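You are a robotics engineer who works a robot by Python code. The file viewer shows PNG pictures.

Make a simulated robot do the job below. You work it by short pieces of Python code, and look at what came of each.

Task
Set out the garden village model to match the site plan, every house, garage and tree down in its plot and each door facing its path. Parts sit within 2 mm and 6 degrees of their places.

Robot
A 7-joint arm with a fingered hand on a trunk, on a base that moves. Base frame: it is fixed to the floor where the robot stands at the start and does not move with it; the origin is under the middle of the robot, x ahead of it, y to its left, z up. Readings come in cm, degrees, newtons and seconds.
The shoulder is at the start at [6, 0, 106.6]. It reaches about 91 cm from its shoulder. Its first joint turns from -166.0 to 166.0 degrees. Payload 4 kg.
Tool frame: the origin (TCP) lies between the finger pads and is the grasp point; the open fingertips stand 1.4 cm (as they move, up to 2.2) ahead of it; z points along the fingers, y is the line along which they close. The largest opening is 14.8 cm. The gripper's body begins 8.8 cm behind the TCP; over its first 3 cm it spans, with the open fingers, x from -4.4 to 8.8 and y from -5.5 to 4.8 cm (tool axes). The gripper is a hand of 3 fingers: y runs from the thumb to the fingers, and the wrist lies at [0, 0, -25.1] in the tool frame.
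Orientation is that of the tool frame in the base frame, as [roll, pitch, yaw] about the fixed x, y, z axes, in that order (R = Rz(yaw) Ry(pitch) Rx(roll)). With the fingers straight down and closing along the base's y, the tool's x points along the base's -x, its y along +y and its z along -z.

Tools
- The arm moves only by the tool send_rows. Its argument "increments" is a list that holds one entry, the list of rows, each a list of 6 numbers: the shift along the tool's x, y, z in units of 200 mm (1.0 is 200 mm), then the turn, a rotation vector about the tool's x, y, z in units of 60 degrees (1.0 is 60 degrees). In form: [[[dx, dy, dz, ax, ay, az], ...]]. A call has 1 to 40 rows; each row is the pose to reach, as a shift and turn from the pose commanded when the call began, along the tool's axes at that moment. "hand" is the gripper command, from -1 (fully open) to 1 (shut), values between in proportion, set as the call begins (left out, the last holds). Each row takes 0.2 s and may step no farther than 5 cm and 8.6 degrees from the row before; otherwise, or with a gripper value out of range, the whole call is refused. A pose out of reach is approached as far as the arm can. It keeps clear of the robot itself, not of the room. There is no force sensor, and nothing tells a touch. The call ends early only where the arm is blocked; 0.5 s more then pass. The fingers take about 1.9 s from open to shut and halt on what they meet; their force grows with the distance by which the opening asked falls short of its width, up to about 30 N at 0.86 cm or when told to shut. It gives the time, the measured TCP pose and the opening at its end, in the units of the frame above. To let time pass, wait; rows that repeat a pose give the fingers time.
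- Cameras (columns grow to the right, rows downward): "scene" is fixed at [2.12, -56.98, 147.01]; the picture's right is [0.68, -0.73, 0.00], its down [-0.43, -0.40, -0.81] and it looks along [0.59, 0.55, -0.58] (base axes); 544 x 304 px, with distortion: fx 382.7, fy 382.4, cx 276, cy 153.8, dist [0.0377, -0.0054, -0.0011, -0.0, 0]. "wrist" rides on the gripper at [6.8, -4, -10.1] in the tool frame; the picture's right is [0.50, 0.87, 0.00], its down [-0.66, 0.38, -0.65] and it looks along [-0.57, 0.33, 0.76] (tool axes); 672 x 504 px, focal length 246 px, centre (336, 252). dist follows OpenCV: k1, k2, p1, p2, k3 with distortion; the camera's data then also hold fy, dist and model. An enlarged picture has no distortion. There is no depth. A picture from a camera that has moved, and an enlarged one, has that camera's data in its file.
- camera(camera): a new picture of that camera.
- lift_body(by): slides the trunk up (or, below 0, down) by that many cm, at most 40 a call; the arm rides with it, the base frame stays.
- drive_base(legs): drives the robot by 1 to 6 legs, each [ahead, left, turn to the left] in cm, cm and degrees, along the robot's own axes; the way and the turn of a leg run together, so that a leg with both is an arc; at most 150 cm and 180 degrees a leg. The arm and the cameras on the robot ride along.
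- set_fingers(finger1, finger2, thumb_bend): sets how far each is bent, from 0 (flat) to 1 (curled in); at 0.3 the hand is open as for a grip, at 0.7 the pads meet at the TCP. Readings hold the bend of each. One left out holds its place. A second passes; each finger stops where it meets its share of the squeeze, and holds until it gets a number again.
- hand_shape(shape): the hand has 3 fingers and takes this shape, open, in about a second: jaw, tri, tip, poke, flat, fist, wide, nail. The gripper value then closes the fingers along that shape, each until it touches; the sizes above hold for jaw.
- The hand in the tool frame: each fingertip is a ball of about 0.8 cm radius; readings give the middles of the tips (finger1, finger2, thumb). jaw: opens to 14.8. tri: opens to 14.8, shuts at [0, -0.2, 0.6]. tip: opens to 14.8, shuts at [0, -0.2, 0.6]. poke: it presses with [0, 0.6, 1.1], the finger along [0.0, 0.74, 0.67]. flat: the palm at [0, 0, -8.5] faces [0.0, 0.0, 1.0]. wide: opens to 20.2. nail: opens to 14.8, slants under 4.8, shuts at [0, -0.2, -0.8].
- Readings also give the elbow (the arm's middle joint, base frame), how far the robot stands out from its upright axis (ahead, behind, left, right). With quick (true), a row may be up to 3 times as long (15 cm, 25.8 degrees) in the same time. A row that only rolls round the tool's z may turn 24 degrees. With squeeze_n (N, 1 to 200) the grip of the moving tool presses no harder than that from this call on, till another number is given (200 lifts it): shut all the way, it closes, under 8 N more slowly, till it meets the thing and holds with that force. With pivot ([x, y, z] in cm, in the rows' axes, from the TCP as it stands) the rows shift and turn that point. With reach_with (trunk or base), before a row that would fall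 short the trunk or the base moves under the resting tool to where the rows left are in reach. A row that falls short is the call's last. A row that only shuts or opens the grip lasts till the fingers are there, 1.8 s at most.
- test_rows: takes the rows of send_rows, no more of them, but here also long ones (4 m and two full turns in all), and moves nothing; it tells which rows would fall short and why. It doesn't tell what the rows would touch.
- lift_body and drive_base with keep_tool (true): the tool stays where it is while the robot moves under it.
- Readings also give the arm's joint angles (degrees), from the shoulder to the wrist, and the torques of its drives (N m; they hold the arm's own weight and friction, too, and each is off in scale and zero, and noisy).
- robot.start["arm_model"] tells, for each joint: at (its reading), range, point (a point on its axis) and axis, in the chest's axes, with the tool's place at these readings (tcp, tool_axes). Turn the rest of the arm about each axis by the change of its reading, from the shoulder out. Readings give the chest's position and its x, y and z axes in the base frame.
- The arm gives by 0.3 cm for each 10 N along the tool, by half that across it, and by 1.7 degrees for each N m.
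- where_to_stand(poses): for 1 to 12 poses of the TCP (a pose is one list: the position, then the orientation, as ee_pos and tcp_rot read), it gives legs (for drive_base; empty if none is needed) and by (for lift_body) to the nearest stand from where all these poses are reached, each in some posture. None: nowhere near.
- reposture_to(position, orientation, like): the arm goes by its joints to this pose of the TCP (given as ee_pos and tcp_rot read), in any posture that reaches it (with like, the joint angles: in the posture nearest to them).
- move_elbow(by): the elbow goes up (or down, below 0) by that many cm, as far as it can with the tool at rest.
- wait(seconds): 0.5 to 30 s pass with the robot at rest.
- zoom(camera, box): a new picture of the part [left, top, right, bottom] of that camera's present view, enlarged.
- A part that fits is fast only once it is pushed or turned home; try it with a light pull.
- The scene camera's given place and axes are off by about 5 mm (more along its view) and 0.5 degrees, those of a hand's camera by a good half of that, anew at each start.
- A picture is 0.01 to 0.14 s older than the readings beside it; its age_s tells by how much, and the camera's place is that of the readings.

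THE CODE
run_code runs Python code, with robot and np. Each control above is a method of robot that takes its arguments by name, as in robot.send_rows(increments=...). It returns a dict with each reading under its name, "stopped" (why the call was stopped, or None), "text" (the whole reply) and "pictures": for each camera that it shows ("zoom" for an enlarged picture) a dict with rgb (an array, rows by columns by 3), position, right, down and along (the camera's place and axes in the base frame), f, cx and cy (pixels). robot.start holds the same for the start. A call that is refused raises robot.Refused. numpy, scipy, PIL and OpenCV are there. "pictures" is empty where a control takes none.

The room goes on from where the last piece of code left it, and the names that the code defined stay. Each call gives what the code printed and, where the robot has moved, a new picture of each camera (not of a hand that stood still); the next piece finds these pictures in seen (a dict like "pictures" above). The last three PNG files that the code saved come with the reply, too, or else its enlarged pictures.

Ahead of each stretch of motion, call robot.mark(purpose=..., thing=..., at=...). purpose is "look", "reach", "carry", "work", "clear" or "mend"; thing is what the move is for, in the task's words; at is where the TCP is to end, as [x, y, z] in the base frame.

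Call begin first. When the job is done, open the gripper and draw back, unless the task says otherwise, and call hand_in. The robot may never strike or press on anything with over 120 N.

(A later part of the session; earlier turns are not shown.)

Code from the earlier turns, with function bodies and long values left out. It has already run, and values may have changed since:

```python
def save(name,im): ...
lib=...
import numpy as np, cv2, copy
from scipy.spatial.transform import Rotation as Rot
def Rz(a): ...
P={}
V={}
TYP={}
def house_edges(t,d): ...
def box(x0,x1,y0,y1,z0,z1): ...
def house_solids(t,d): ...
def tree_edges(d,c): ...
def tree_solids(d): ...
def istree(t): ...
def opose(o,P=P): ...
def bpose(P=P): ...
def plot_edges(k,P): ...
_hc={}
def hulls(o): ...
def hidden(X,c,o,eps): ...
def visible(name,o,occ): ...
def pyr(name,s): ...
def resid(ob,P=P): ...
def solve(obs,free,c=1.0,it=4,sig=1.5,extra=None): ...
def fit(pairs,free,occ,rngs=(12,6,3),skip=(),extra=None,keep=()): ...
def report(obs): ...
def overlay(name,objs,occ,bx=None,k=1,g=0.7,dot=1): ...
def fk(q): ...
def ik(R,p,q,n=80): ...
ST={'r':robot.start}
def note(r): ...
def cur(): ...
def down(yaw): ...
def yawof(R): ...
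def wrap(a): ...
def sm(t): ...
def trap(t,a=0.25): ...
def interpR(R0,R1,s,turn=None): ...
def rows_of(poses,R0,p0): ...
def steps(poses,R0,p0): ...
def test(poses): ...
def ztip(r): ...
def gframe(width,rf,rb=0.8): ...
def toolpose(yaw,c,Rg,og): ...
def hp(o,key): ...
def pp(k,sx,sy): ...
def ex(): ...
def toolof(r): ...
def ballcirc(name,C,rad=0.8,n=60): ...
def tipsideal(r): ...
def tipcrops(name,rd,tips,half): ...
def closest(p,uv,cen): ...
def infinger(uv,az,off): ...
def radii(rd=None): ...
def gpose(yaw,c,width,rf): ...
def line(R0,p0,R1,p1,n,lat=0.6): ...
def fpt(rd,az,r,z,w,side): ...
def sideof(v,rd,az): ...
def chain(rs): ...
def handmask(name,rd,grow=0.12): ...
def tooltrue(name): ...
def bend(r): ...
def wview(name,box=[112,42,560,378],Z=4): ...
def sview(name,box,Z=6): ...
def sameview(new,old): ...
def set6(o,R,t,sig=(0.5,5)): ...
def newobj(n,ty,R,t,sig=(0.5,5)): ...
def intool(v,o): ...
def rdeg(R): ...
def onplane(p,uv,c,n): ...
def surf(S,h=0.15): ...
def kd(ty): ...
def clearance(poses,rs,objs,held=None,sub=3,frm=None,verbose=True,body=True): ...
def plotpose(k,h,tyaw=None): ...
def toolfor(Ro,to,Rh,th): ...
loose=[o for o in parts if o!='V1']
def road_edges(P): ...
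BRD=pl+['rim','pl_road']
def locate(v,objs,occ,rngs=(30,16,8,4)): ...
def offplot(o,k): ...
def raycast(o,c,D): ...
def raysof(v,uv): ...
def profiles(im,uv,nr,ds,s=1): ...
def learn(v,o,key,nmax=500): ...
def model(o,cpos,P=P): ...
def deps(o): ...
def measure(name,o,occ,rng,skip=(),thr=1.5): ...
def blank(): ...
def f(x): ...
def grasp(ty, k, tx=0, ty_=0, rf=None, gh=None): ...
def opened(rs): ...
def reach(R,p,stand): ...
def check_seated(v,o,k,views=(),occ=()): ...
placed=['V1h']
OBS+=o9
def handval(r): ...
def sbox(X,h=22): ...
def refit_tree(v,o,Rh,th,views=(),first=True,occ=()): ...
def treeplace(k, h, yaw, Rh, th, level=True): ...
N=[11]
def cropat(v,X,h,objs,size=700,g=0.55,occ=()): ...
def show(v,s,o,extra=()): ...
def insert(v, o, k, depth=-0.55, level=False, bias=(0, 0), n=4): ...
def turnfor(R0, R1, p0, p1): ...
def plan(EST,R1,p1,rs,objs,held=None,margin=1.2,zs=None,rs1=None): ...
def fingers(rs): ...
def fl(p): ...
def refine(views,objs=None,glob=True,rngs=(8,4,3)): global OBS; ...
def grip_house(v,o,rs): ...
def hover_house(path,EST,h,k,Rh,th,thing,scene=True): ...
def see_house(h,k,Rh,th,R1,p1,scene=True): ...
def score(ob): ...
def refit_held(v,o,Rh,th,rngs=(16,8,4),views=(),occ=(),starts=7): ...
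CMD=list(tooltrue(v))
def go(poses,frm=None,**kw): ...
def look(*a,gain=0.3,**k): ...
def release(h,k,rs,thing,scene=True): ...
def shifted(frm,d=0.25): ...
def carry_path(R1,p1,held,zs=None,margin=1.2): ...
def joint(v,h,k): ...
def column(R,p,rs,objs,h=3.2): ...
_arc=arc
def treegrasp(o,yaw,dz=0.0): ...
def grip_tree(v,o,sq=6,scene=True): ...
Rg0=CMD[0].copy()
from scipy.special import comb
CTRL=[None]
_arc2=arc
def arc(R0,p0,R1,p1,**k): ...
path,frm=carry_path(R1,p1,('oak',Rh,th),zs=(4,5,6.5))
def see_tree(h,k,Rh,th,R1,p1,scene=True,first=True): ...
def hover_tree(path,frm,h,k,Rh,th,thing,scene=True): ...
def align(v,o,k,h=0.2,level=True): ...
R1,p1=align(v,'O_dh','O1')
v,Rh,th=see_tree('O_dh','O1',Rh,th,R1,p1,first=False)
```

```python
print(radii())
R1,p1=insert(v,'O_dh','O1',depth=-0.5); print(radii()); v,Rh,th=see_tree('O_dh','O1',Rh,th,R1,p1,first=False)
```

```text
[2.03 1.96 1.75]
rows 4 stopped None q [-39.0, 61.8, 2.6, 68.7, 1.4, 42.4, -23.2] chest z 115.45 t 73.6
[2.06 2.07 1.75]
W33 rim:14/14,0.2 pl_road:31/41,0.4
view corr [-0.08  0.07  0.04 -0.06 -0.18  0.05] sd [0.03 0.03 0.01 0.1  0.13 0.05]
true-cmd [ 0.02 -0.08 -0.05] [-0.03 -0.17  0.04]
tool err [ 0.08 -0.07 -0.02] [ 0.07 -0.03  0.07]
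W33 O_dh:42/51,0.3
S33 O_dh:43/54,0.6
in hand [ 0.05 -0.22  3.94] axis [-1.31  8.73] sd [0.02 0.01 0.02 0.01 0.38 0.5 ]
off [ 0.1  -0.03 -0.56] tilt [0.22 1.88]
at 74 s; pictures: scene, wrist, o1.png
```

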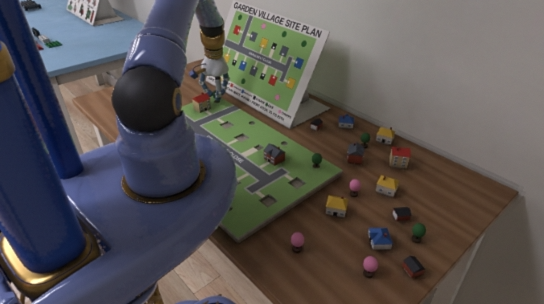

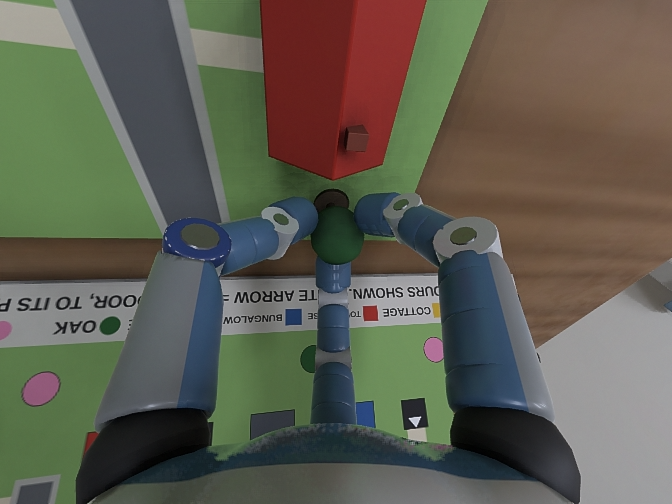

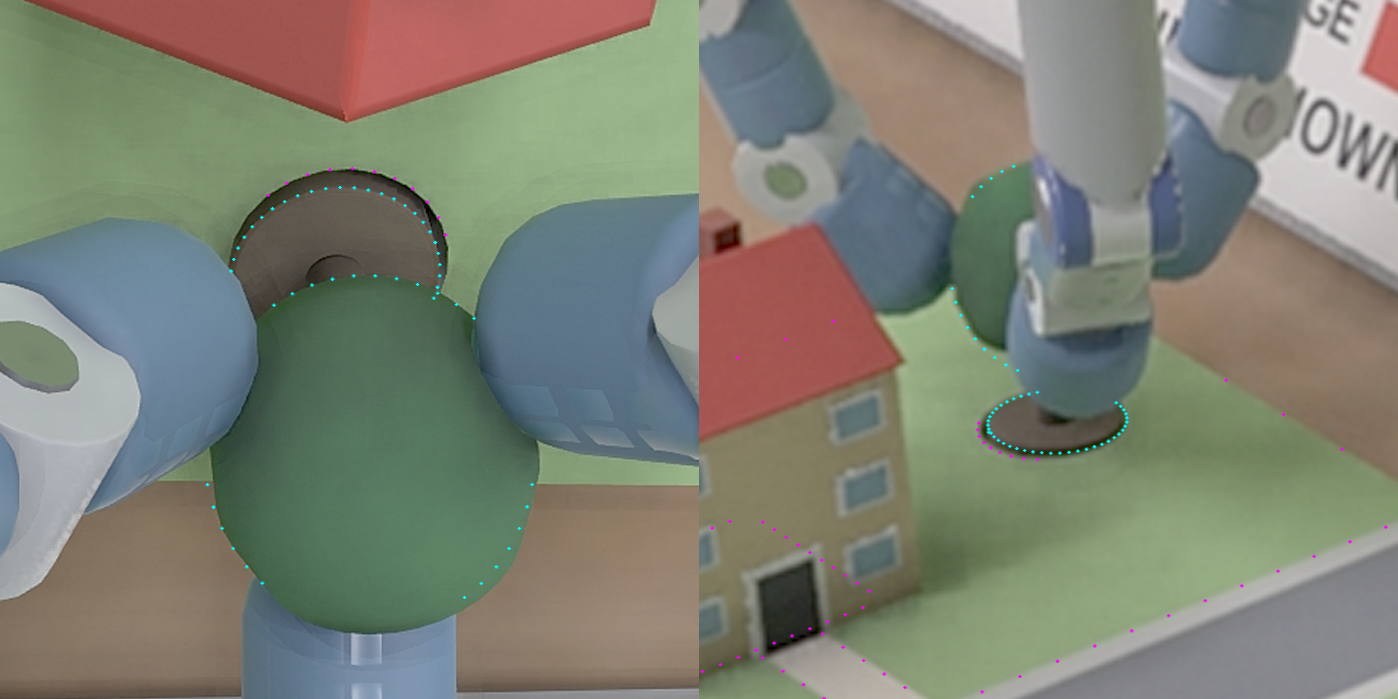

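```python
Rg,tg_,rs=grasp('garage',0,-5.5,0); print(rs,tg_)
v=release('O_dh','O1',[2.85,2.85,4.2],'oak tree')
R1,p1=toolfor(*opose('G3'),Rg,tg_); print(column(R1,p1,[2.85,2.85,4.2],loose+placed,3.5)); ph=p1-R1@[0,0,4.0]; frm=tuple(CMD)
CTRL[0]=[(76,20),(73,1),(82,-1)]; path=plan(frm,R1,ph,[2.85,2.85,4.2],loose+placed,zs=(3,4,5.5),margin=1.3); CTRL[0]=None
```

```text
[1.35 1.35 3.44] [ 0.   -1.55  2.39]
fingers [2.79 2.77 3.09] [0.58 0.58 0.63] t 74.9
W34 rim:16/16,0.1 pl_road:28/37,0.4
view corr [-0.08  0.08  0.04 -0.11 -0.22 -0.04] sd [0.03 0.03 0.01 0.1  0.12 0.06]
true-cmd [ 0.04 -0.07 -0.04] [-0.07 -0.19 -0.07]
{'G3': 0.55, 'plan': 1.11}
plan: worst -0.02 dz 3 lead 0.45 tail 0.35 rows 17 turn 36 j7~-94 [4.2 3.1] {'O_dh': (0.65, 0), 'plan': (1.28, 15), 'T1h': (1.66, 0)} reach 58.7
at 75 s; pictures: scene, wrist, o1.png
```

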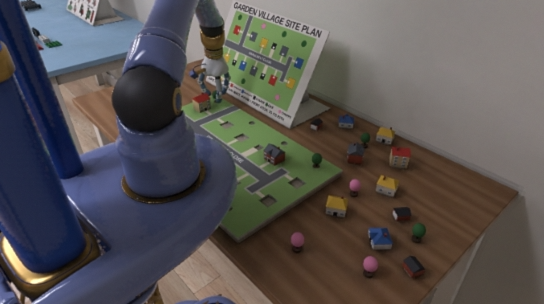

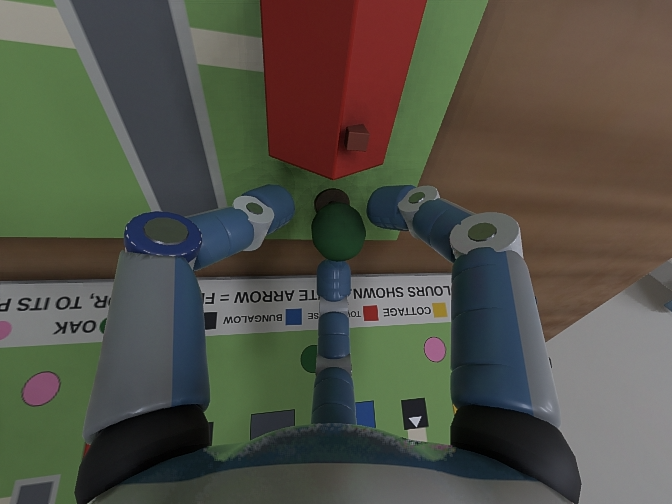

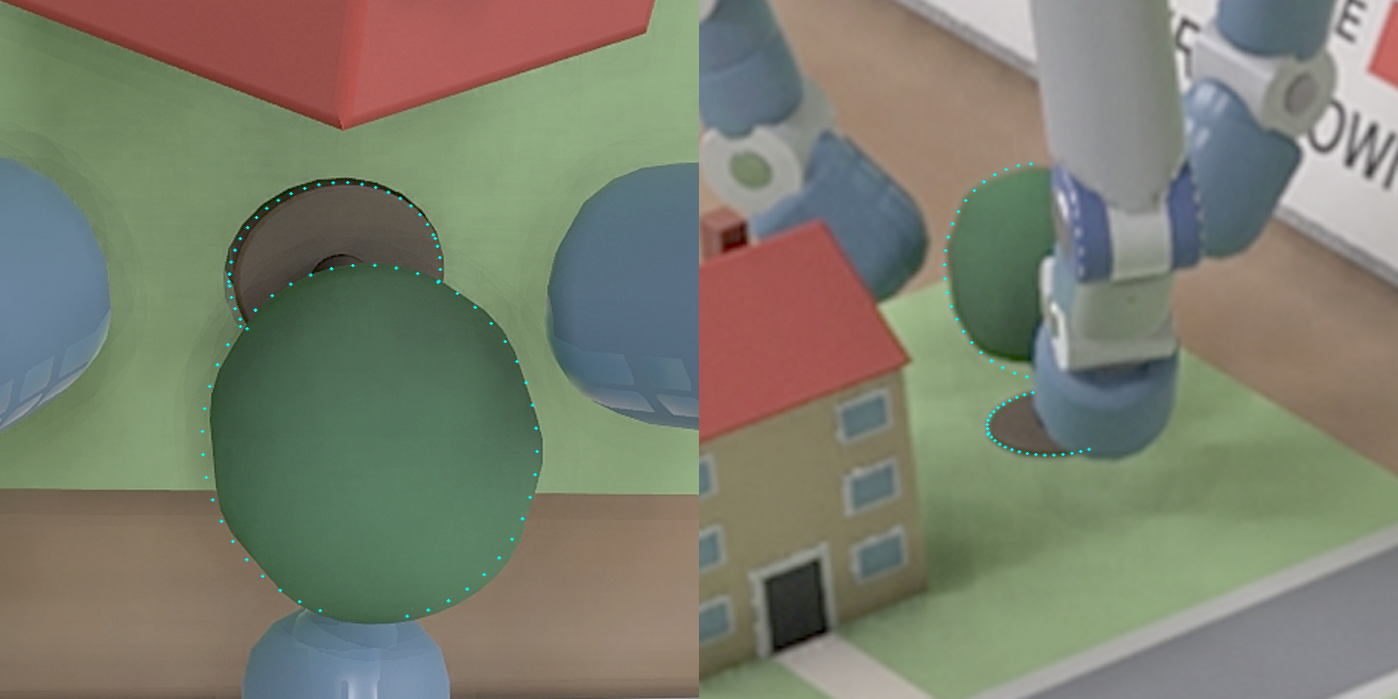

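```python
c=clearance(path,radii(),loose+placed,frm=frm); assert min(x[0] for x in c.values())>0.3
robot.mark(purpose='reach',thing='garage',at=fl(p1))
r=go(path,frm=frm,squeeze_n=10); print(radii())
v,s=look(); print('tool err',tooltrue(v)[1]-ph,rdeg(tooltrue(v)[0]@R1.T))
ob,sd=refine([v]); report(ob); print(P['d_garage'],P['o_G3'],P['zt'])
save('o1.png',overlay(v,BRD+loose+placed,loose+placed,k=0.5))
```

```text
clear {'O_dh': (0.53, 0), 'plan': (1.28, 15), 'T1h': (1.64, 0), 'board': (1.96, 0)}
rows 17 stopped None q [2.2, 60.9, 12.9, 68.9, -7.5, 51.2, -88.9] chest z 115.37 t 78.7
[2.79 2.77 4.13]
W35 pl_K1:32/32,0.2 rim:25/28,0.1 pl_road:12/12,0.1 G3:123/175,0.7 B2:35/41,0.4
view corr [-0.02  0.01 -0.04  0.07 -0.01 -0.04] sd [0.01 0.01 0.01 0.03 0.05 0.01]
true-cmd [-0.1   0.14 -0.09] [-0.09 -0.09 -0.23]
tool err [-0.1   0.14 -0.09] [-0.09 -0.09 -0.23]
W35 pl_K1:32/32,0.1 rim:25/28,0.1 pl_road:12/12,0.1 G3:131/175,0.5 B2:39/45,0.3
[1.59 1.39 2.19 3.11 1.67 0.11 1.1  0.59] [  89.21    6.04 -172.3 ] [80.09]
at 79 s; pictures: scene, wrist, o1.png
```

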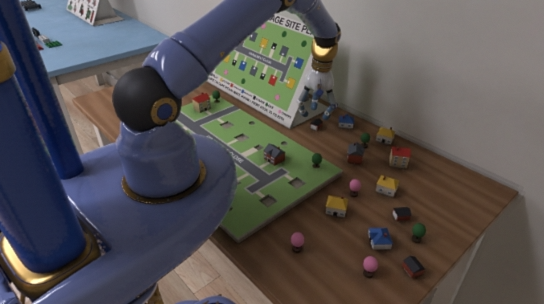

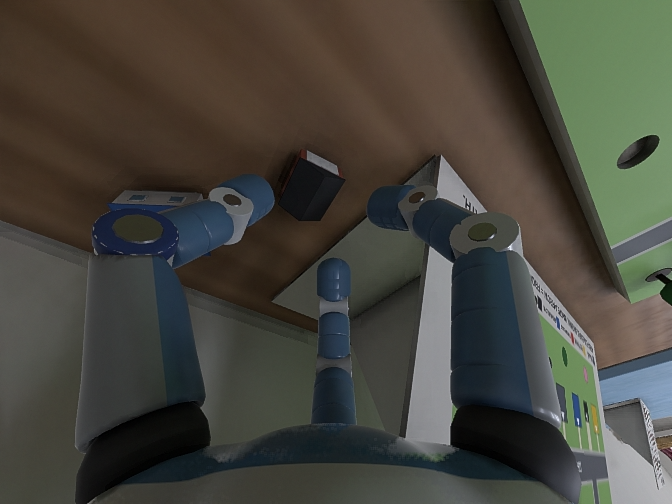

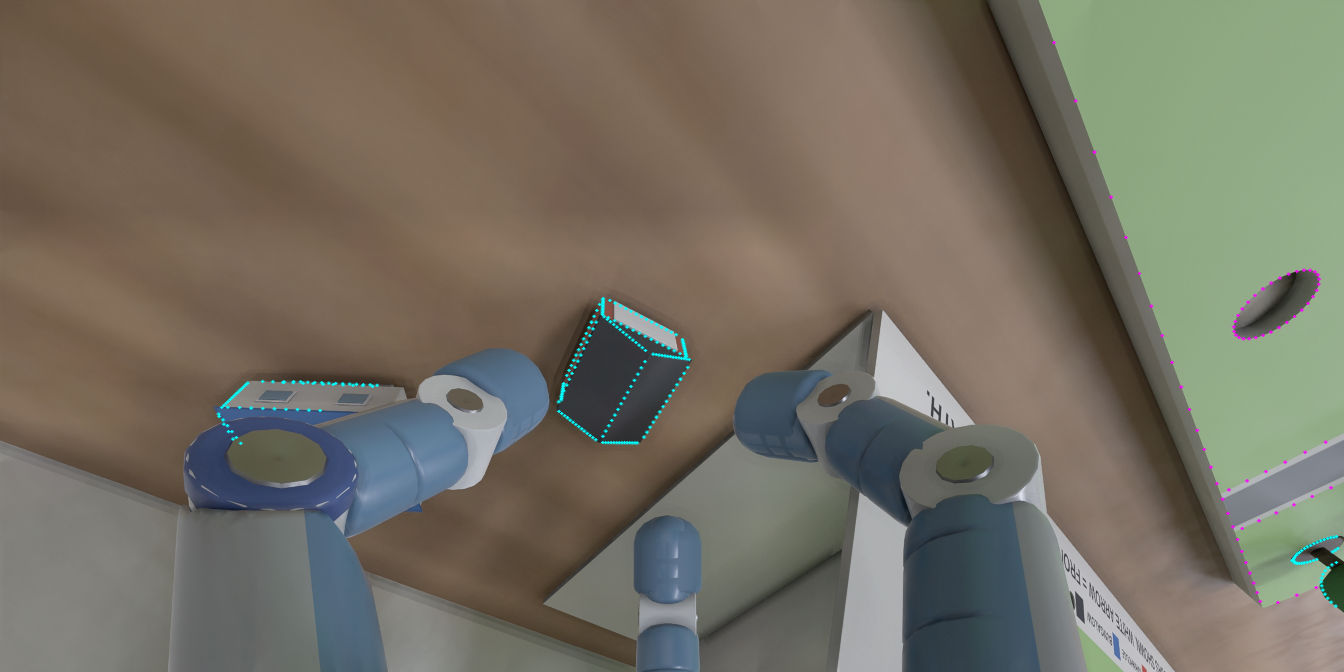

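```python
EST=tooltrue(v); R1,p1=toolfor(*opose('G3'),Rg,tg_); path=[(R1,EST[1]+(p1-EST[1])*sm(t)) for t in np.linspace(0,1,6)[1:]]; clearance(path,radii(),loose+placed,frm=EST)
r=go(path,frm=EST)
v,s=look(scene=opose('G3')[1]+[0,0,2]); print('tool err',tooltrue(v)[1]-p1,'part off',intool(v,'G3')[1]-tg_)
save('o1.png',np.hstack([cropat(v,opose('G3')[1]+[0,0,1.6],220,['G3'],size=900,g=0.45),cropat(s[0],opose('G3')[1]+[0,0,1.6],90,['G3'],size=900,g=0.5)]))
```

```text
clear {'G3': (0.46, 4), 'table': (0.81, 4), 'plan': (1.19, 3)}
rows 5 stopped None q [1.6, 65.8, 12.6, 66.5, -8.1, 48.8, -89.2] chest z 115.37 t 80.3
W36 rim:22/25,0.0 G3:119/178,0.8 B2:33/37,0.2
view corr [ 0.08 -0.02 -0.04  0.24  0.12 -0.05] sd [0.01 0.01 0.01 0.04 0.04 0.02]
true-cmd [0.17 0.09 0.02] [-0.05 -0.11  0.12]
tool err [0.23 0.01 0.07] part off [0.23 0.02 0.07]
at 80 s; pictures: scene, wrist, o1.png
```

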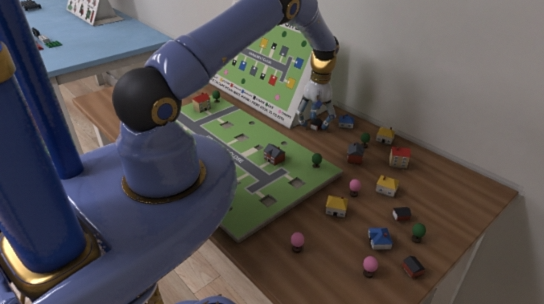

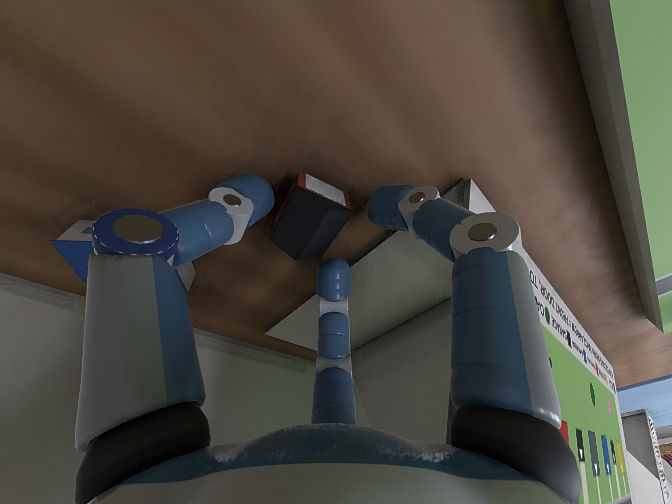

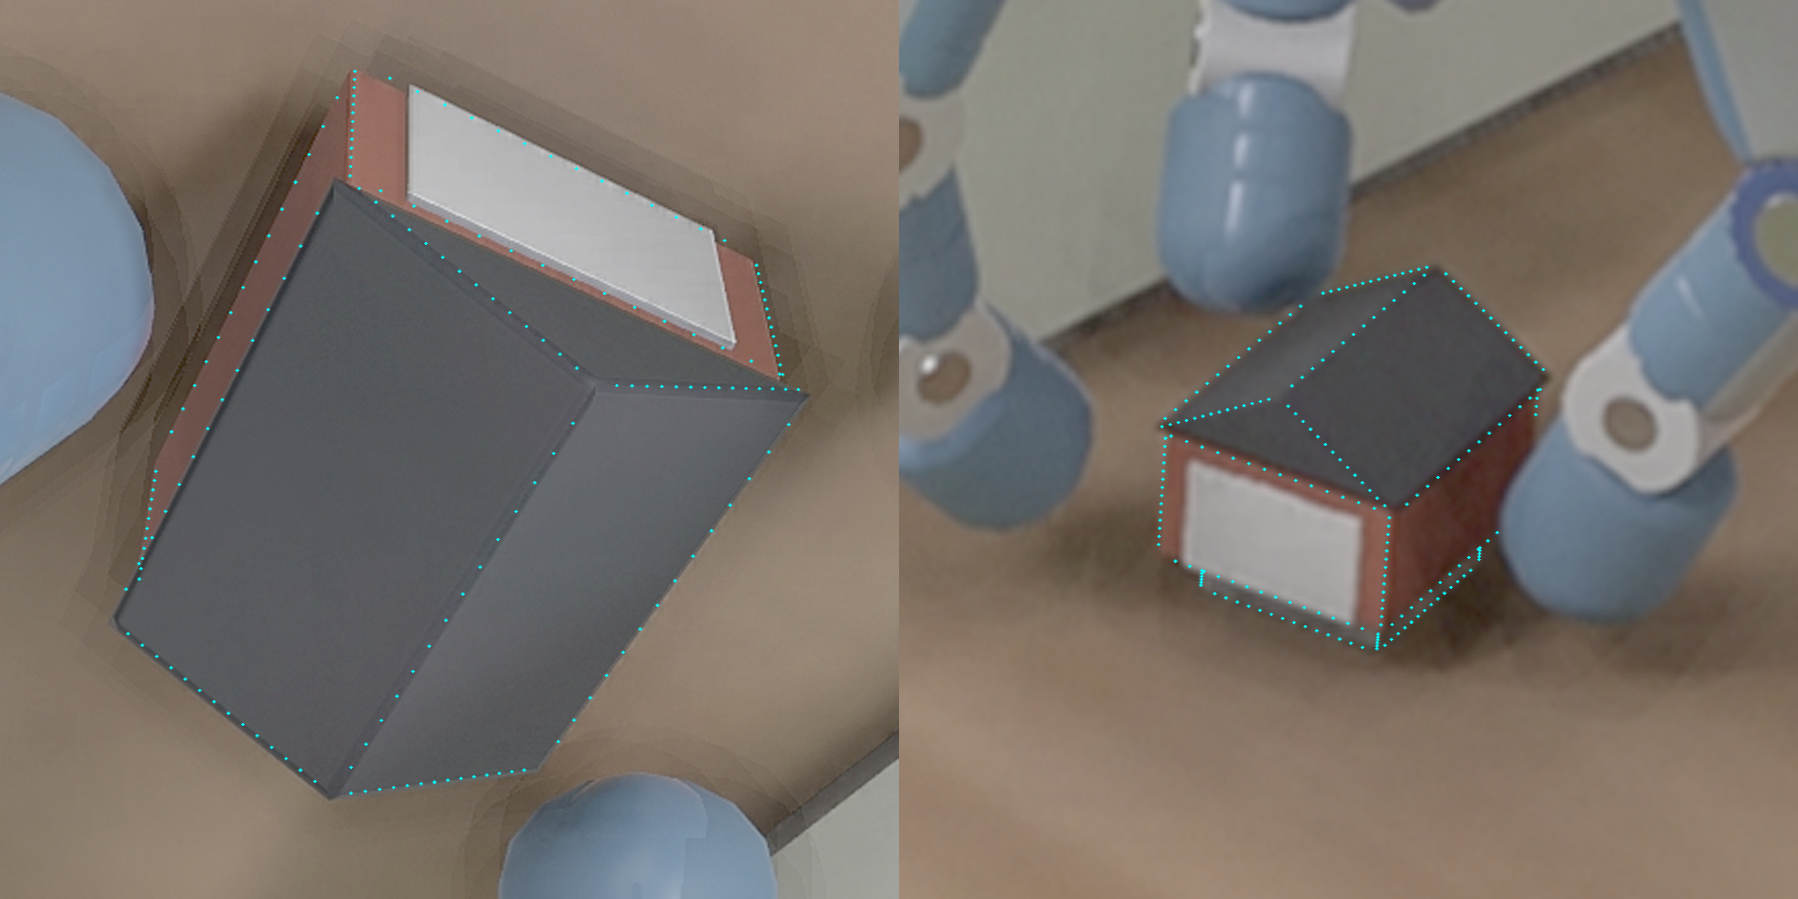

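```python
src=lib[lib.index('def house_edges'):lib.index('def tree_edges')]
src=src.replace("e=[(sx*(a+o),sy*(b+o),h) for sx,sy in SQ]","e=[(sx*(rl if t=='garage' else a+o),sy*(b+o),h) for sx,sy in SQ]")
src=src.replace("return X,T,np.repeat(L,n)","L=np.repeat(L,n); L[(L==2)&(X[:,0]>a-0.01)&(abs(X[:,1])<(1.12 if t=='garage' else 0.7))]=5\n    return X,T,L")
src=src.replace("[(sx*(a+o),sy*(b+o),h) for sx,sy in SQ]+","[(sx*(rl if t=='garage' else a+o),sy*(b+o),h) for sx,sy in SQ]+")
exec(src); _hc.clear()
for o in OBS:
    if TYP.get(o['o'])=='garage':
        L=model(o['o'],None)[2][o['idx']]; m=L!=5
        for k in('idx','uv','n','w','L'): o[k]=o[k][m]
ob,sd=refine(['W35',v],rngs=(5,3,3)); report(ob); print(P['d_garage'],'part off',intool(v,'G3')[1]-tg_)
w,Rh,th=grip_house(v,'G3',rs+[0,0,0.1]); print(ST['r']['fingertips'])
```

```text
W35 pl_K1:32/32,0.1 rim:25/28,0.1 pl_road:12/12,0.1 G3:142/165,0.4 B2:39/45,0.2
W36 rim:22/25,0.1 G3:150/166,0.3 B2:33/38,0.1
[1.59 1.39 2.19 3.09 1.7  0.11 1.1  0.6 ] part off [0.21 0.02 0.04]
learned 440
fingers [1.84 1.8  3.42] [0.79 0.85 0.58] t 81.5
starts [185, 185, 184, 179, 153, 150, 109]
W37 G3h:119/138,0.4 G3h~:300/440,0.1
in hand [ 0.35 -1.46  2.39] axis [-0.07  4.84] sd [0.01 0.01 0.01 0.07 0.11 0.11]
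[[1.58, 0.95, 0.79], [-1.56, 0.9, 0.85], [0.0, -3.42, 0.58]]
at 82 s; pictures: scene, wrist, o1.png
```

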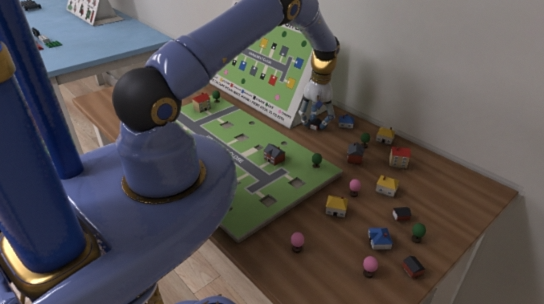

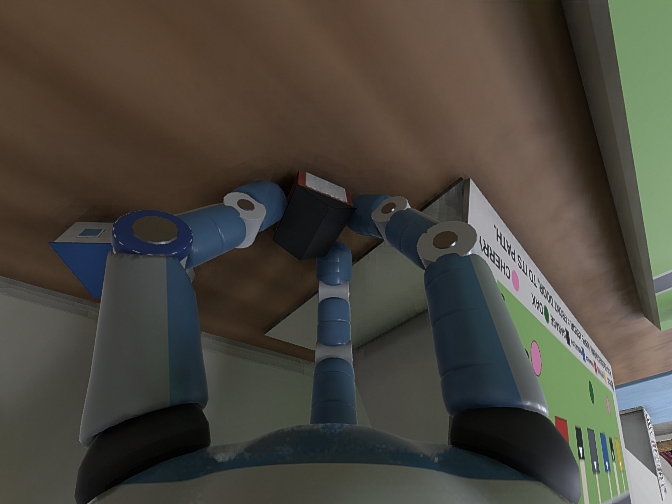

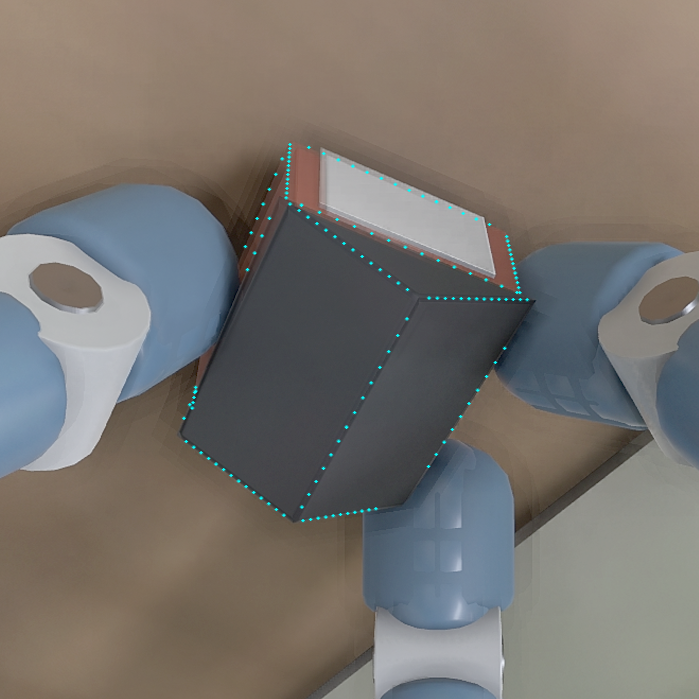

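```python
r=note(robot.wait(seconds=0.5)); print(r['fingertips'],radii(),r['finger_gap'],r['bend'])
N[0]+=1; w2='W%d'%N[0]; wview(w2,[168,100,420,320],Z=4); sameview(w2,w); handmask(w2,r,0.0)
Rh,th,oh=refit_held(w2,'G3h',Rh,th,starts=3); print(rdeg(Rh@np.diag([1,-1,-1]))); show(w2,(),'G3h')
```

```text
[[0.98, 0.51, 0.62], [-1.15, 0.75, 0.64], [0.01, -3.48, 0.69]] [1.1  1.37 3.48] 2.58 [0.68, 0.67, 0.56]
starts [156, 55, 52]
W38 G3h:96/124,0.4 G3h~:271/440,0.1
in hand [ 0.5  -1.55  2.39] axis [-0.15  3.  ] sd [0.01 0.01 0.01 0.08 0.12 0.13]
[ 2.99  0.33 -6.78]
at 82 s; pictures: scene, wrist, o1.png
```

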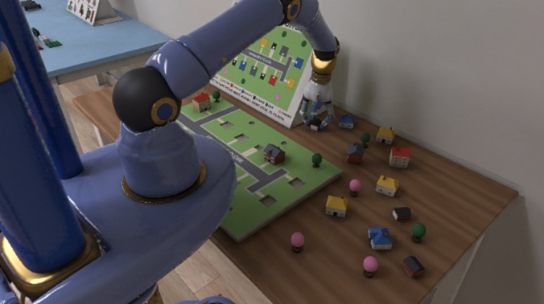

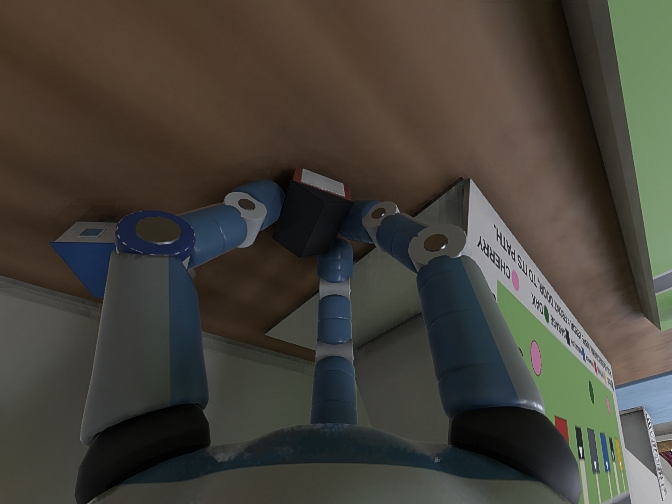

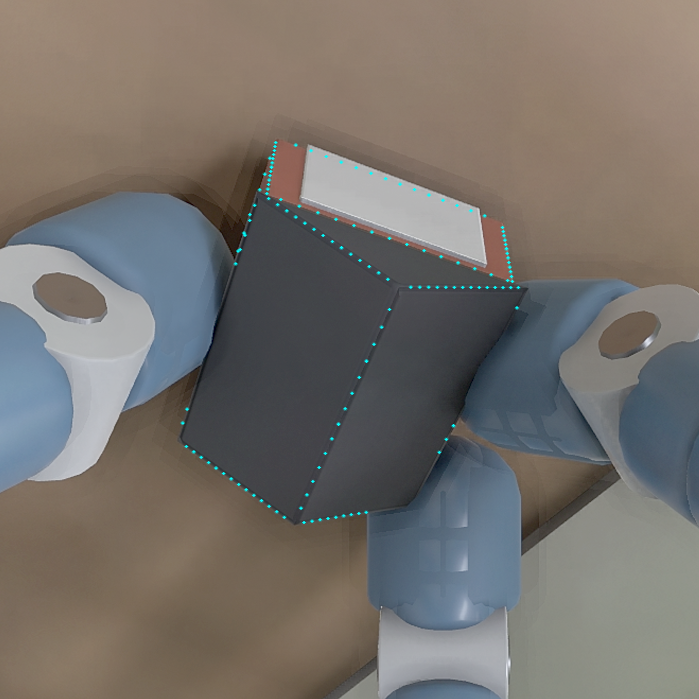

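```python
R1,p1=toolfor(*plotpose('GnearL',0.5),Rh,th); print(p1,yawof(R1),column(*toolfor(*plotpose('GnearL',-0.55),Rh,th),[2.7,2.7,4.3],placed))
CTRL[0]=[(80,0),(66,12)]; path,frm=carry_path(R1,p1,('garage',Rh,th),zs=(3.5,5,6.5)); CTRL[0]=None
print(test(path))
```

```text
[52.39 33.89 84.85] -11.586045007396427 {'board': 0.38}
plan: worst -0.02 dz 3.5 lead 0.45 tail 0.35 rows 30 turn -199 j7~160 [2.1 8.3] {'table*': (0.42, 0), 'board*': (0.95, 29), 'plan': (1.18, 1), 'table': (1.32, 0), 'board': (1.9, 29)} reach 41.7
every row is in reach
fingertips at the last pose, as now bent (base frame): [[53.4, 33.1, 84.0], [51.3, 33.3, 83.9], [53.2, 37.2, 83.7]]
at 82 s; pictures: scene, wrist
```

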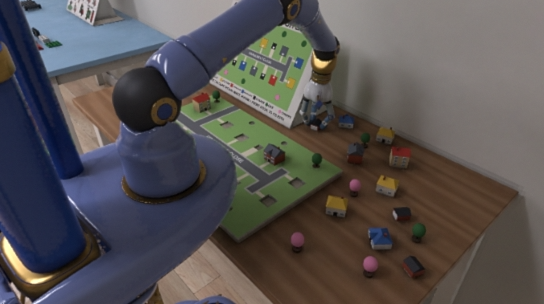

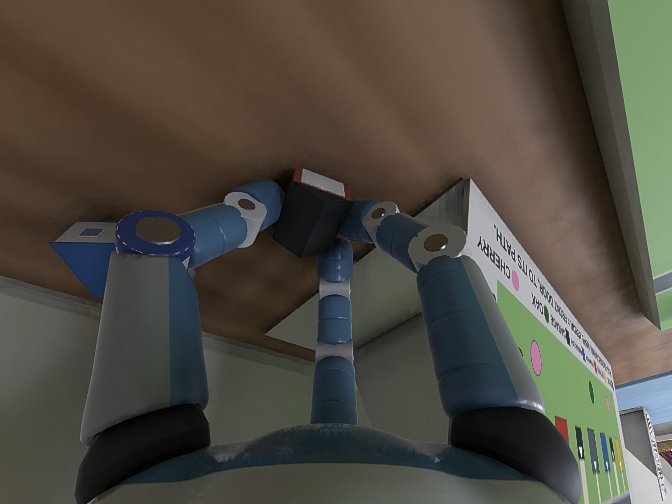

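```python
v,Rh,th=hover_house(path,frm,'G3h','GnearL',Rh,th,'garage',scene=False); print(ST['r']['fingertips'])
```

```text
rows 32 stopped None q [-90.1, 50.5, -39.2, 114.5, 51.8, 37.7, 117.3] chest z 115.43 t 89.0
[1.04 1.37 3.24]
W39 pl_Cnear:35/40,0.5 pl_Bnear:7/11,0.0 pl_Tnear:37/40,0.2 pl_K2:15/16,0.3 pl_O4:6/6,0.8 rim:23/23,0.2 pl_road:119/136,0.2
view corr [-0.04  0.05 -0.06  0.06  0.05  0.21] sd [0.01 0.01 0.01 0.01 0.04 0.01]
true-cmd [ 0.05  0.08 -0.  ] [0.32 0.14 0.28]
tool err [ 0.05  0.08 -0.  ] [0.32 0.14 0.28]
starts [94, 85, 76, 75, 67, 61, 61]
W39 G3h:102/113,0.5 G3h~:73/440,0.4
in hand [ 0.52 -1.46  2.37] axis [0.27 4.29] sd [0.01 0.01 0.01 0.11 0.18 0.18]
off (array([0.04, 0.01, 0.53]), array([ 1.63,  0.45, -1.14]))
[[0.89, 0.53, 0.63], [-1.11, 0.81, 0.67], [0.05, -3.24, 0.6]]
at 89 s; pictures: scene, wrist, o1.png
```

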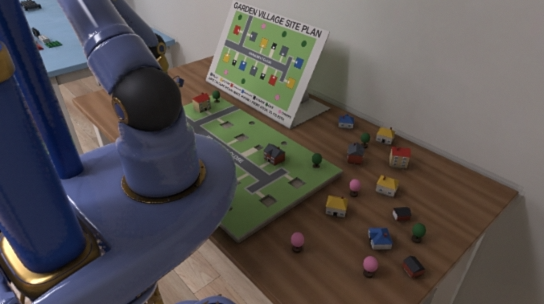

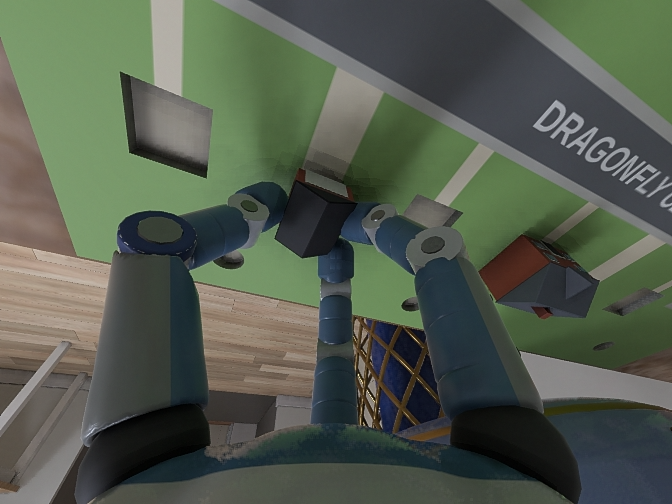

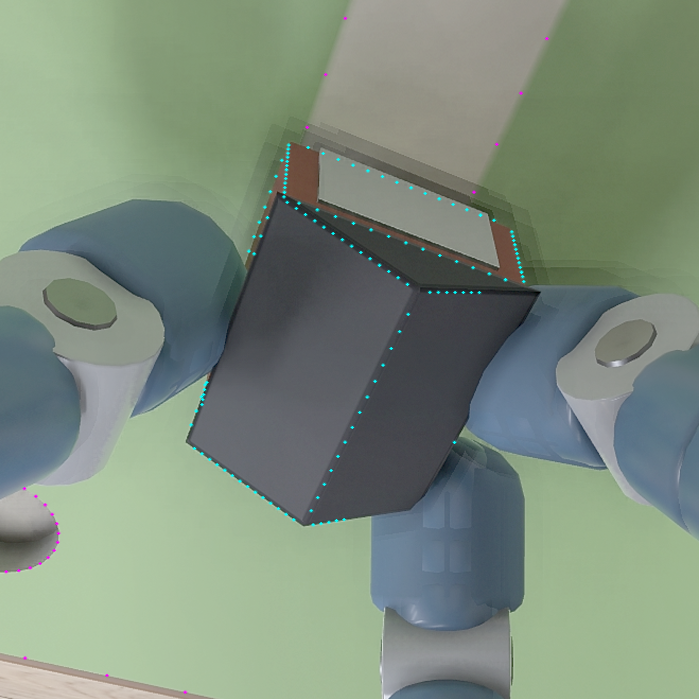

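```python
def closeup(v,box=[250,150,390,280]):
    N[0]+=1; w='W%d'%N[0]; wview(w,box,Z=6); sameview(w,v); V[w]['rd']=V[v]['rd']; handmask(w,ST['r'],0.0); return w
w=closeup(v); Rh,th,oh=refit_held(w,'G3h',Rh,th,starts=14); print(offplot('G3h','GnearL'))
im=overlay(w,['G3h']+BRD,['G3h'],k=1.6,g=0.5)
for u in oh[1]['uv']*1.6: cv2.circle(im,(int(u[0]),int(u[1])),1,(255,255,0),-1)
save('o1.png',im)
```

```text
starts [127, 126, 114, 114, 114, 112, 109, 107, 106, 102, 102, 102, 69, 59]
W40 G3h:118/123,0.3 G3h~:91/440,0.5
in hand [ 0.48 -1.44  2.37] axis [1.43 4.02] sd [0.01 0.01 0.01 0.07 0.12 0.11]
(array([ 0.01, -0.  ,  0.52]), array([ 1.49,  1.63, -1.23]))
at 89 s; pictures: o1.png
```

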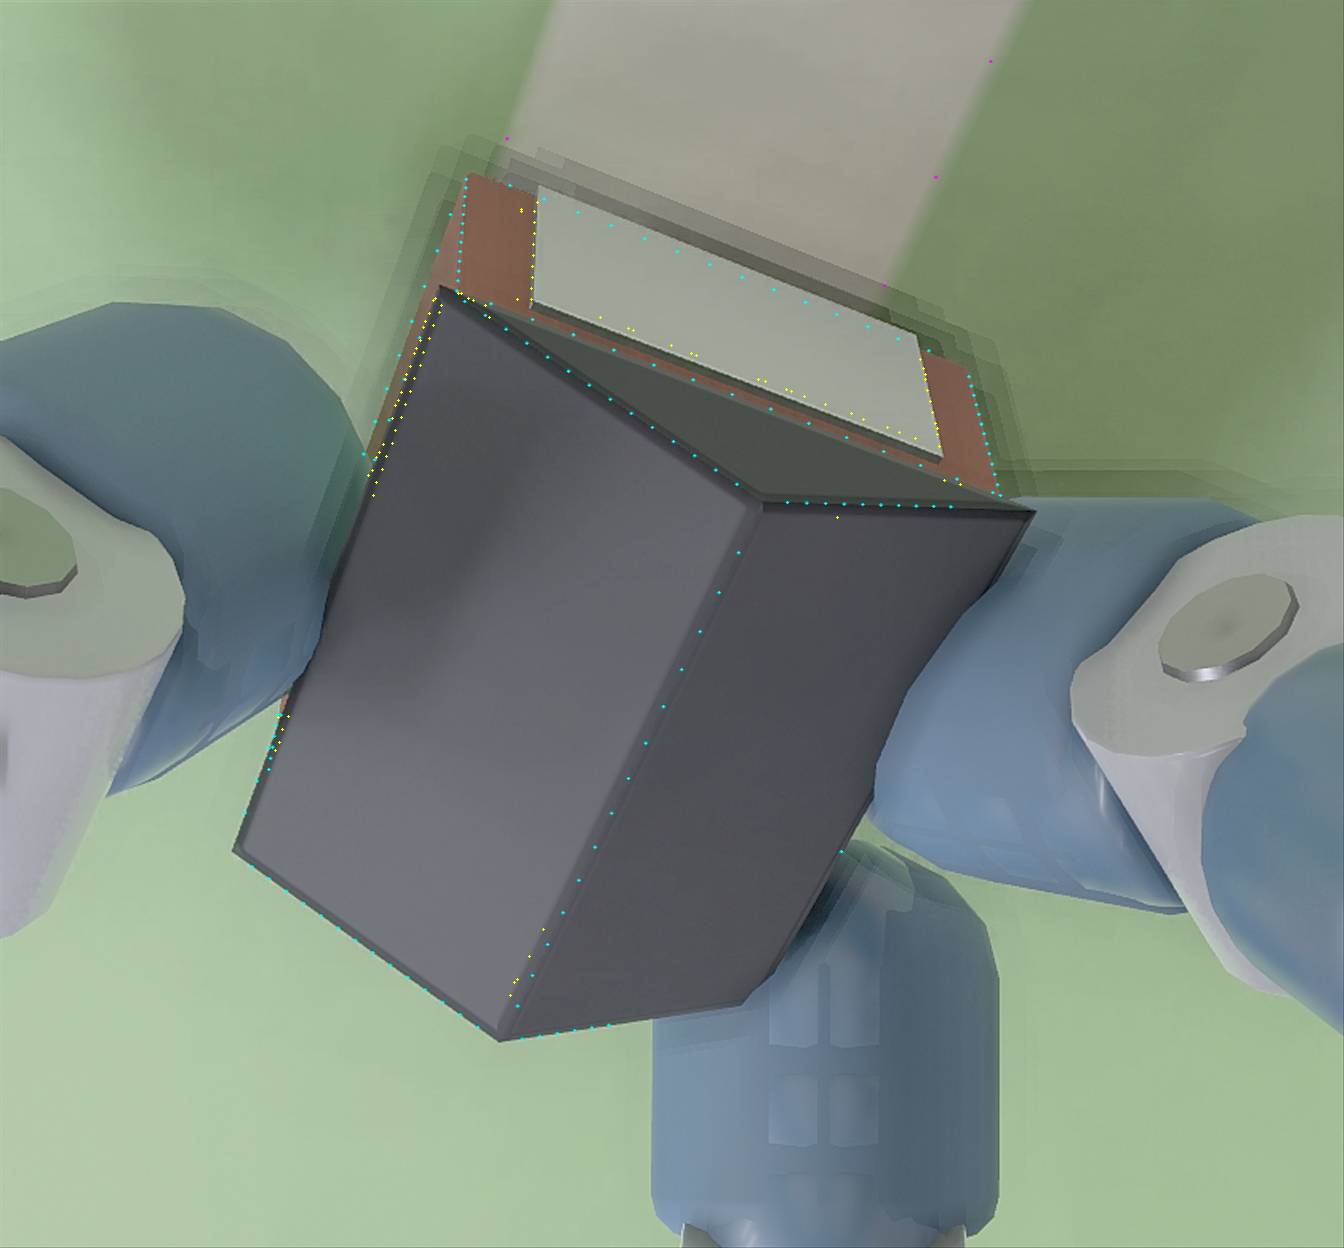

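```python
def insert(v,o,k,depth=-0.55,level=False,bias=(0,0)):
    EST=tooltrue(v); Rh,th=intool(v,o); Rp,tp=plotpose(k,depth); R1=EST[0]
    if level: R1=toolfor(Rp,tp,Rh,th)[0] if not istree(TYP[o]) else Rot.from_rotvec(np.cross(EST[0]@Rh[:,2],[0,0,1])).as_matrix()@EST[0]
    elif not istree(TYP[o]):
        a=offplot(o,k)[1][2]
        if abs(a)>0.45: R1=Rz(-a)@R1
    p1=tp-R1@th+np.r_[bias,0]; h=opose(o)[1][2]-plotpose(k,0)[1][2]; H=h-depth
    fr=[min(0.2,0.25*h/H),min(0.45,0.75*h/H),0.78,1.0]
    go([(R1,np.r_[p1[:2],p1[2]+H*(1-f)]) for f in fr],frm=EST); return R1,p1
R1,p1=insert(w,'G3h','GnearL',depth=-0.5); print(radii()); v,Rh,th=see_house('G3h','GnearL',Rh,th,R1,p1,scene=False)
```

```text
rows 4 stopped None q [-89.3, 51.4, -37.8, 114.3, 52.5, 36.4, 115.5] chest z 115.43 t 90.1
[1.04 1.37 3.24]
W41 pl_Cnear:34/40,0.5 pl_Bnear:7/11,0.0 pl_Tnear:37/40,0.2 pl_K2:12/12,0.4 pl_O4:6/6,0.8 rim:15/18,0.3 pl_road:97/123,0.3
view corr [-0.13 -0.04  0.04 -0.    0.06 -0.04] sd [0.01 0.01 0.01 0.01 0.04 0.01]
true-cmd [-0.07  0.01  0.07] [0.15 0.07 0.11]
tool err [-0.1  -0.05  0.08] [-0.07 -0.03 -0.08]
starts [121, 120, 117, 117, 115, 113, 112]
W41 G3h:100/117,0.4 G3h~:118/440,0.2
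in hand [ 0.54 -1.47  2.35] axis [-0.07  4.29] sd [0.01 0.01 0.01 0.1  0.16 0.15]
off (array([-0.04, -0.04, -0.41]), array([ 1.53,  0.09, -0.08]))
at 90 s; pictures: scene, wrist, o1.png
```

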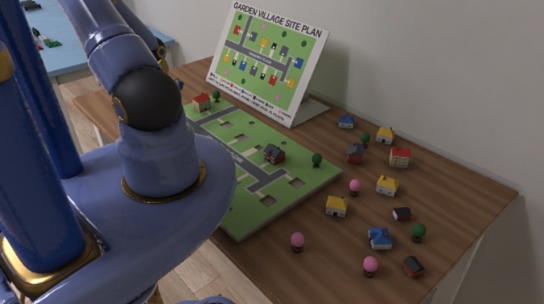

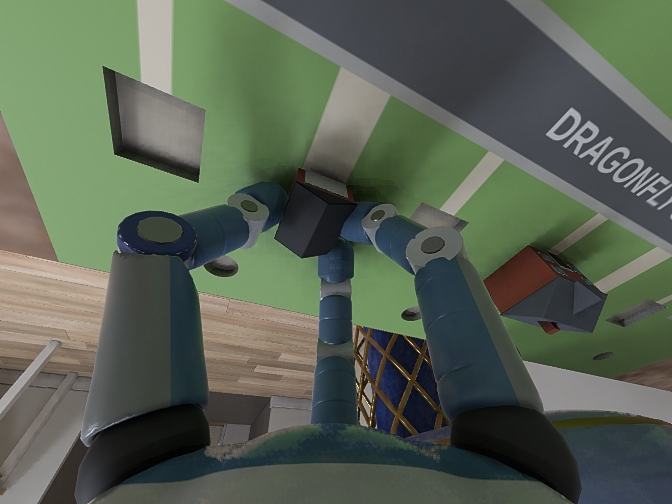

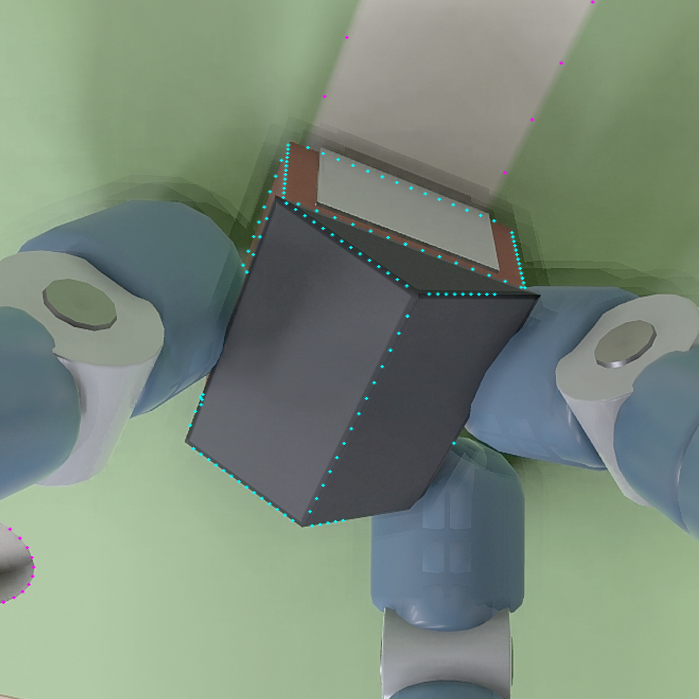

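```python
v=release('G3h','GnearL',[2.95,2.95,5.8],'garage',scene=False)
Rg,tg_,rs=grasp('cottage',0); R1,p1=toolfor(*opose('C3'),Rg,tg_); frm=tuple(CMD); print(rs)
CTRL[0]=[(64,12)]; path=plan(frm,R1,p1+[0,0,3.2],[2.9,2.9,5.8],loose+placed,zs=(2.5,4,5.5)); CTRL[0]=None
```

```text
fingers [2.15 2.27 5.79] [0.6  0.71 0.59] t 91.4
W42 pl_Cnear:25/33,0.6 pl_Bnear:2/2,0.1 pl_Tnear:37/40,0.2 pl_K2:31/32,0.1 pl_O4:20/20,0.3 rim:9/16,0.8 pl_road:102/121,0.2
view corr [-0.13 -0.04  0.04  0.01  0.04 -0.05] sd [0.01 0.01 0.01 0.01 0.03 0.01]
true-cmd [-0.05  0.02  0.03] [0.09 0.06 0.09]
starts [158, 157, 152, 140]
W42 G3h:147/161,0.3 G3h~:112/440,0.4
in hand [ 0.55 -1.52  2.46] axis [-0.26  2.99] sd [0.01 0.01 0.01 0.08 0.14 0.13]
SEATED? GnearL (array([-0.03,  0.01, -0.55]), array([ 0.21,  0.03, -0.04]))
[1.7  1.7  5.05]
plan: worst 0.27 dz 2.5 lead 0.45 tail 0.35 rows 21 turn 25 j7~2 [4.4 1.6] {'G3h': (0.78, 0), 'board': (0.95, 0), 'O_bh': (1.29, 14), 'V2h': (1.38, 11), 'C3': (1.49, 20)} reach 55.1
at 91 s; pictures: scene, wrist, o1.png
```

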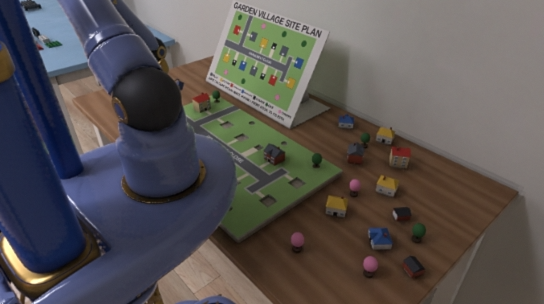

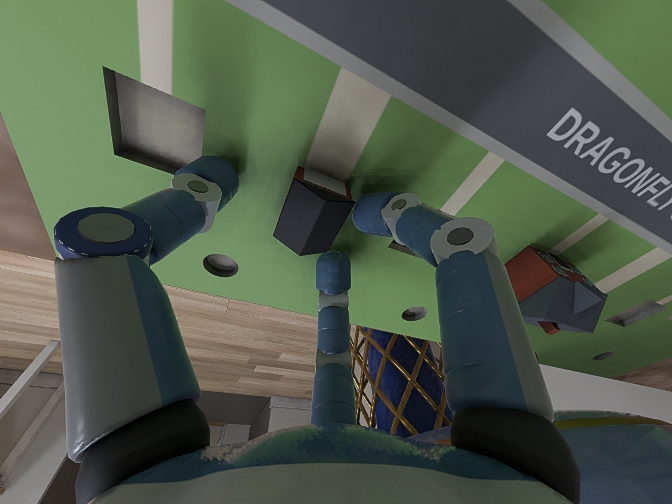

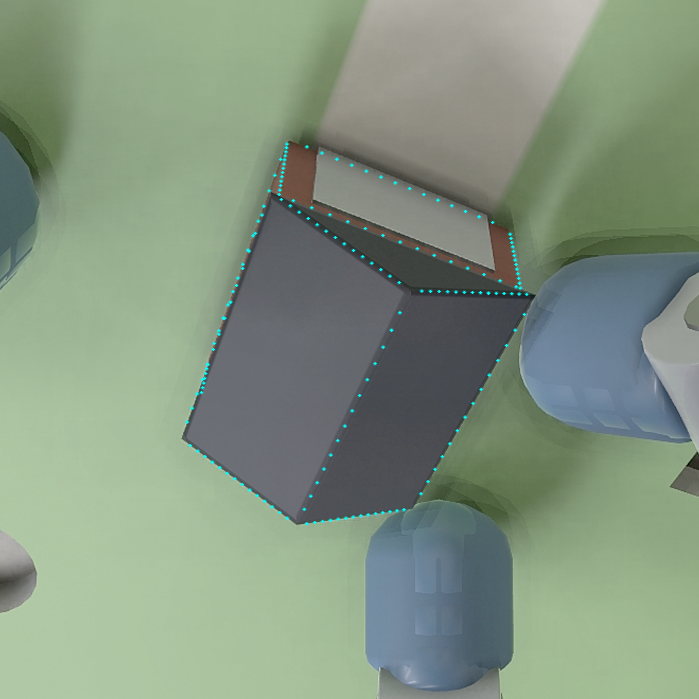

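```python
def reach_house(o,Rg,tg_,rs_open,thing,ctrl=None,zs=(1.5,2.5,3.5,5,6.5,8),d=0.15,scene=False,dry=False,margin=1.8,**kw):
    R1,p1=toolfor(*opose(o),Rg,tg_); frm=tuple(CMD); top=P['d_'+TYP[o]][2]+1.6-tg_[2]+0.6; top=max(top,1.8)
    CTRL[0]=ctrl; pa=plan(shifted(frm,d),R1,p1+[0,0,top],rs_open,loose+placed,zs=zs,margin=margin); CTRL[0]=None
    # run the last descent on without a halt
    zz=[p[2] for _,p in pa]; i=len(pa)-1
    while i>0 and np.linalg.norm((pa[i-1][1]-pa[-1][1])[:2])<0.05 and pa[i-1][1][2]>pa[i][1][2]: i-=1
    z0=pa[i][1][2]; n=int(np.ceil((z0-p1[2])/1.25))+1; pa=pa[:i+1]+[(R1,np.r_[p1[:2],z0+(p1[2]-z0)*(1-(1-t)**2)]) for t in np.linspace(0,1,n+1)[1:]]
    c=clearance(pa,rs_open,loose+placed,frm=frm); print(steps(pa,*frm),np.diff([p[2] for _,p in pa]).round(1))
    if dry: return pa
    assert min(x[0] for x in c.values())>0.15
    robot.mark(purpose='reach',thing=thing,at=fl(p1)); go(pa,frm=frm,**kw); print(radii())
    v,s=look(scene=opose(o)[1]+[0,0,2] if scene else None); print('part off',intool(v,o)[1]-tg_); show(v,s,o); return v
v=reach_house('C3',Rg,tg_,[2.9,2.9,5.8],'cottage',ctrl=[(64,12)],d=0.2)
```

```text
plan: worst 0.12 dz 5 lead 0.45 tail 0.35 rows 22 turn 25 j7~2 [4.3 1.6] {'board': (0.84, 0), 'G3h': (0.94, 0), 'C3': (1.32, 21)} reach 55.1
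clear {'C3': (0.4, 23), 'board': (0.7, 0), 'G3h': (0.78, 0), 'table': (1.46, 24)}
(np.float64(4.28918285807269), np.float64(1.582638885020723)) [ 1.9  2.1  1.5  0.2  0.   0.   0.   0.   0.   0.   0.   0.   0.   0.   0.   0.   0.  -0.3 -1.7 -2.  -1.5 -1.1 -0.6 -0.2]
rows 25 stopped None q [10.5, 64.6, -33.4, 79.1, 41.3, 48.7, 19.1] chest z 115.39 t 96.8
[3.04 3.07 5.79]
W43 G1:36/36,0.3 C3:132/156,0.4
view corr [ 0.02  0.03 -0.01  0.18  0.07 -0.02] sd [0.01 0.02 0.01 0.09 0.08 0.04]
true-cmd [ 0.05 -0.18 -0.09] [ 0.11  0.06 -0.09]
part off [-0.01 -0.18 -0.08]
at 97 s; pictures: scene, wrist, o1.png
```

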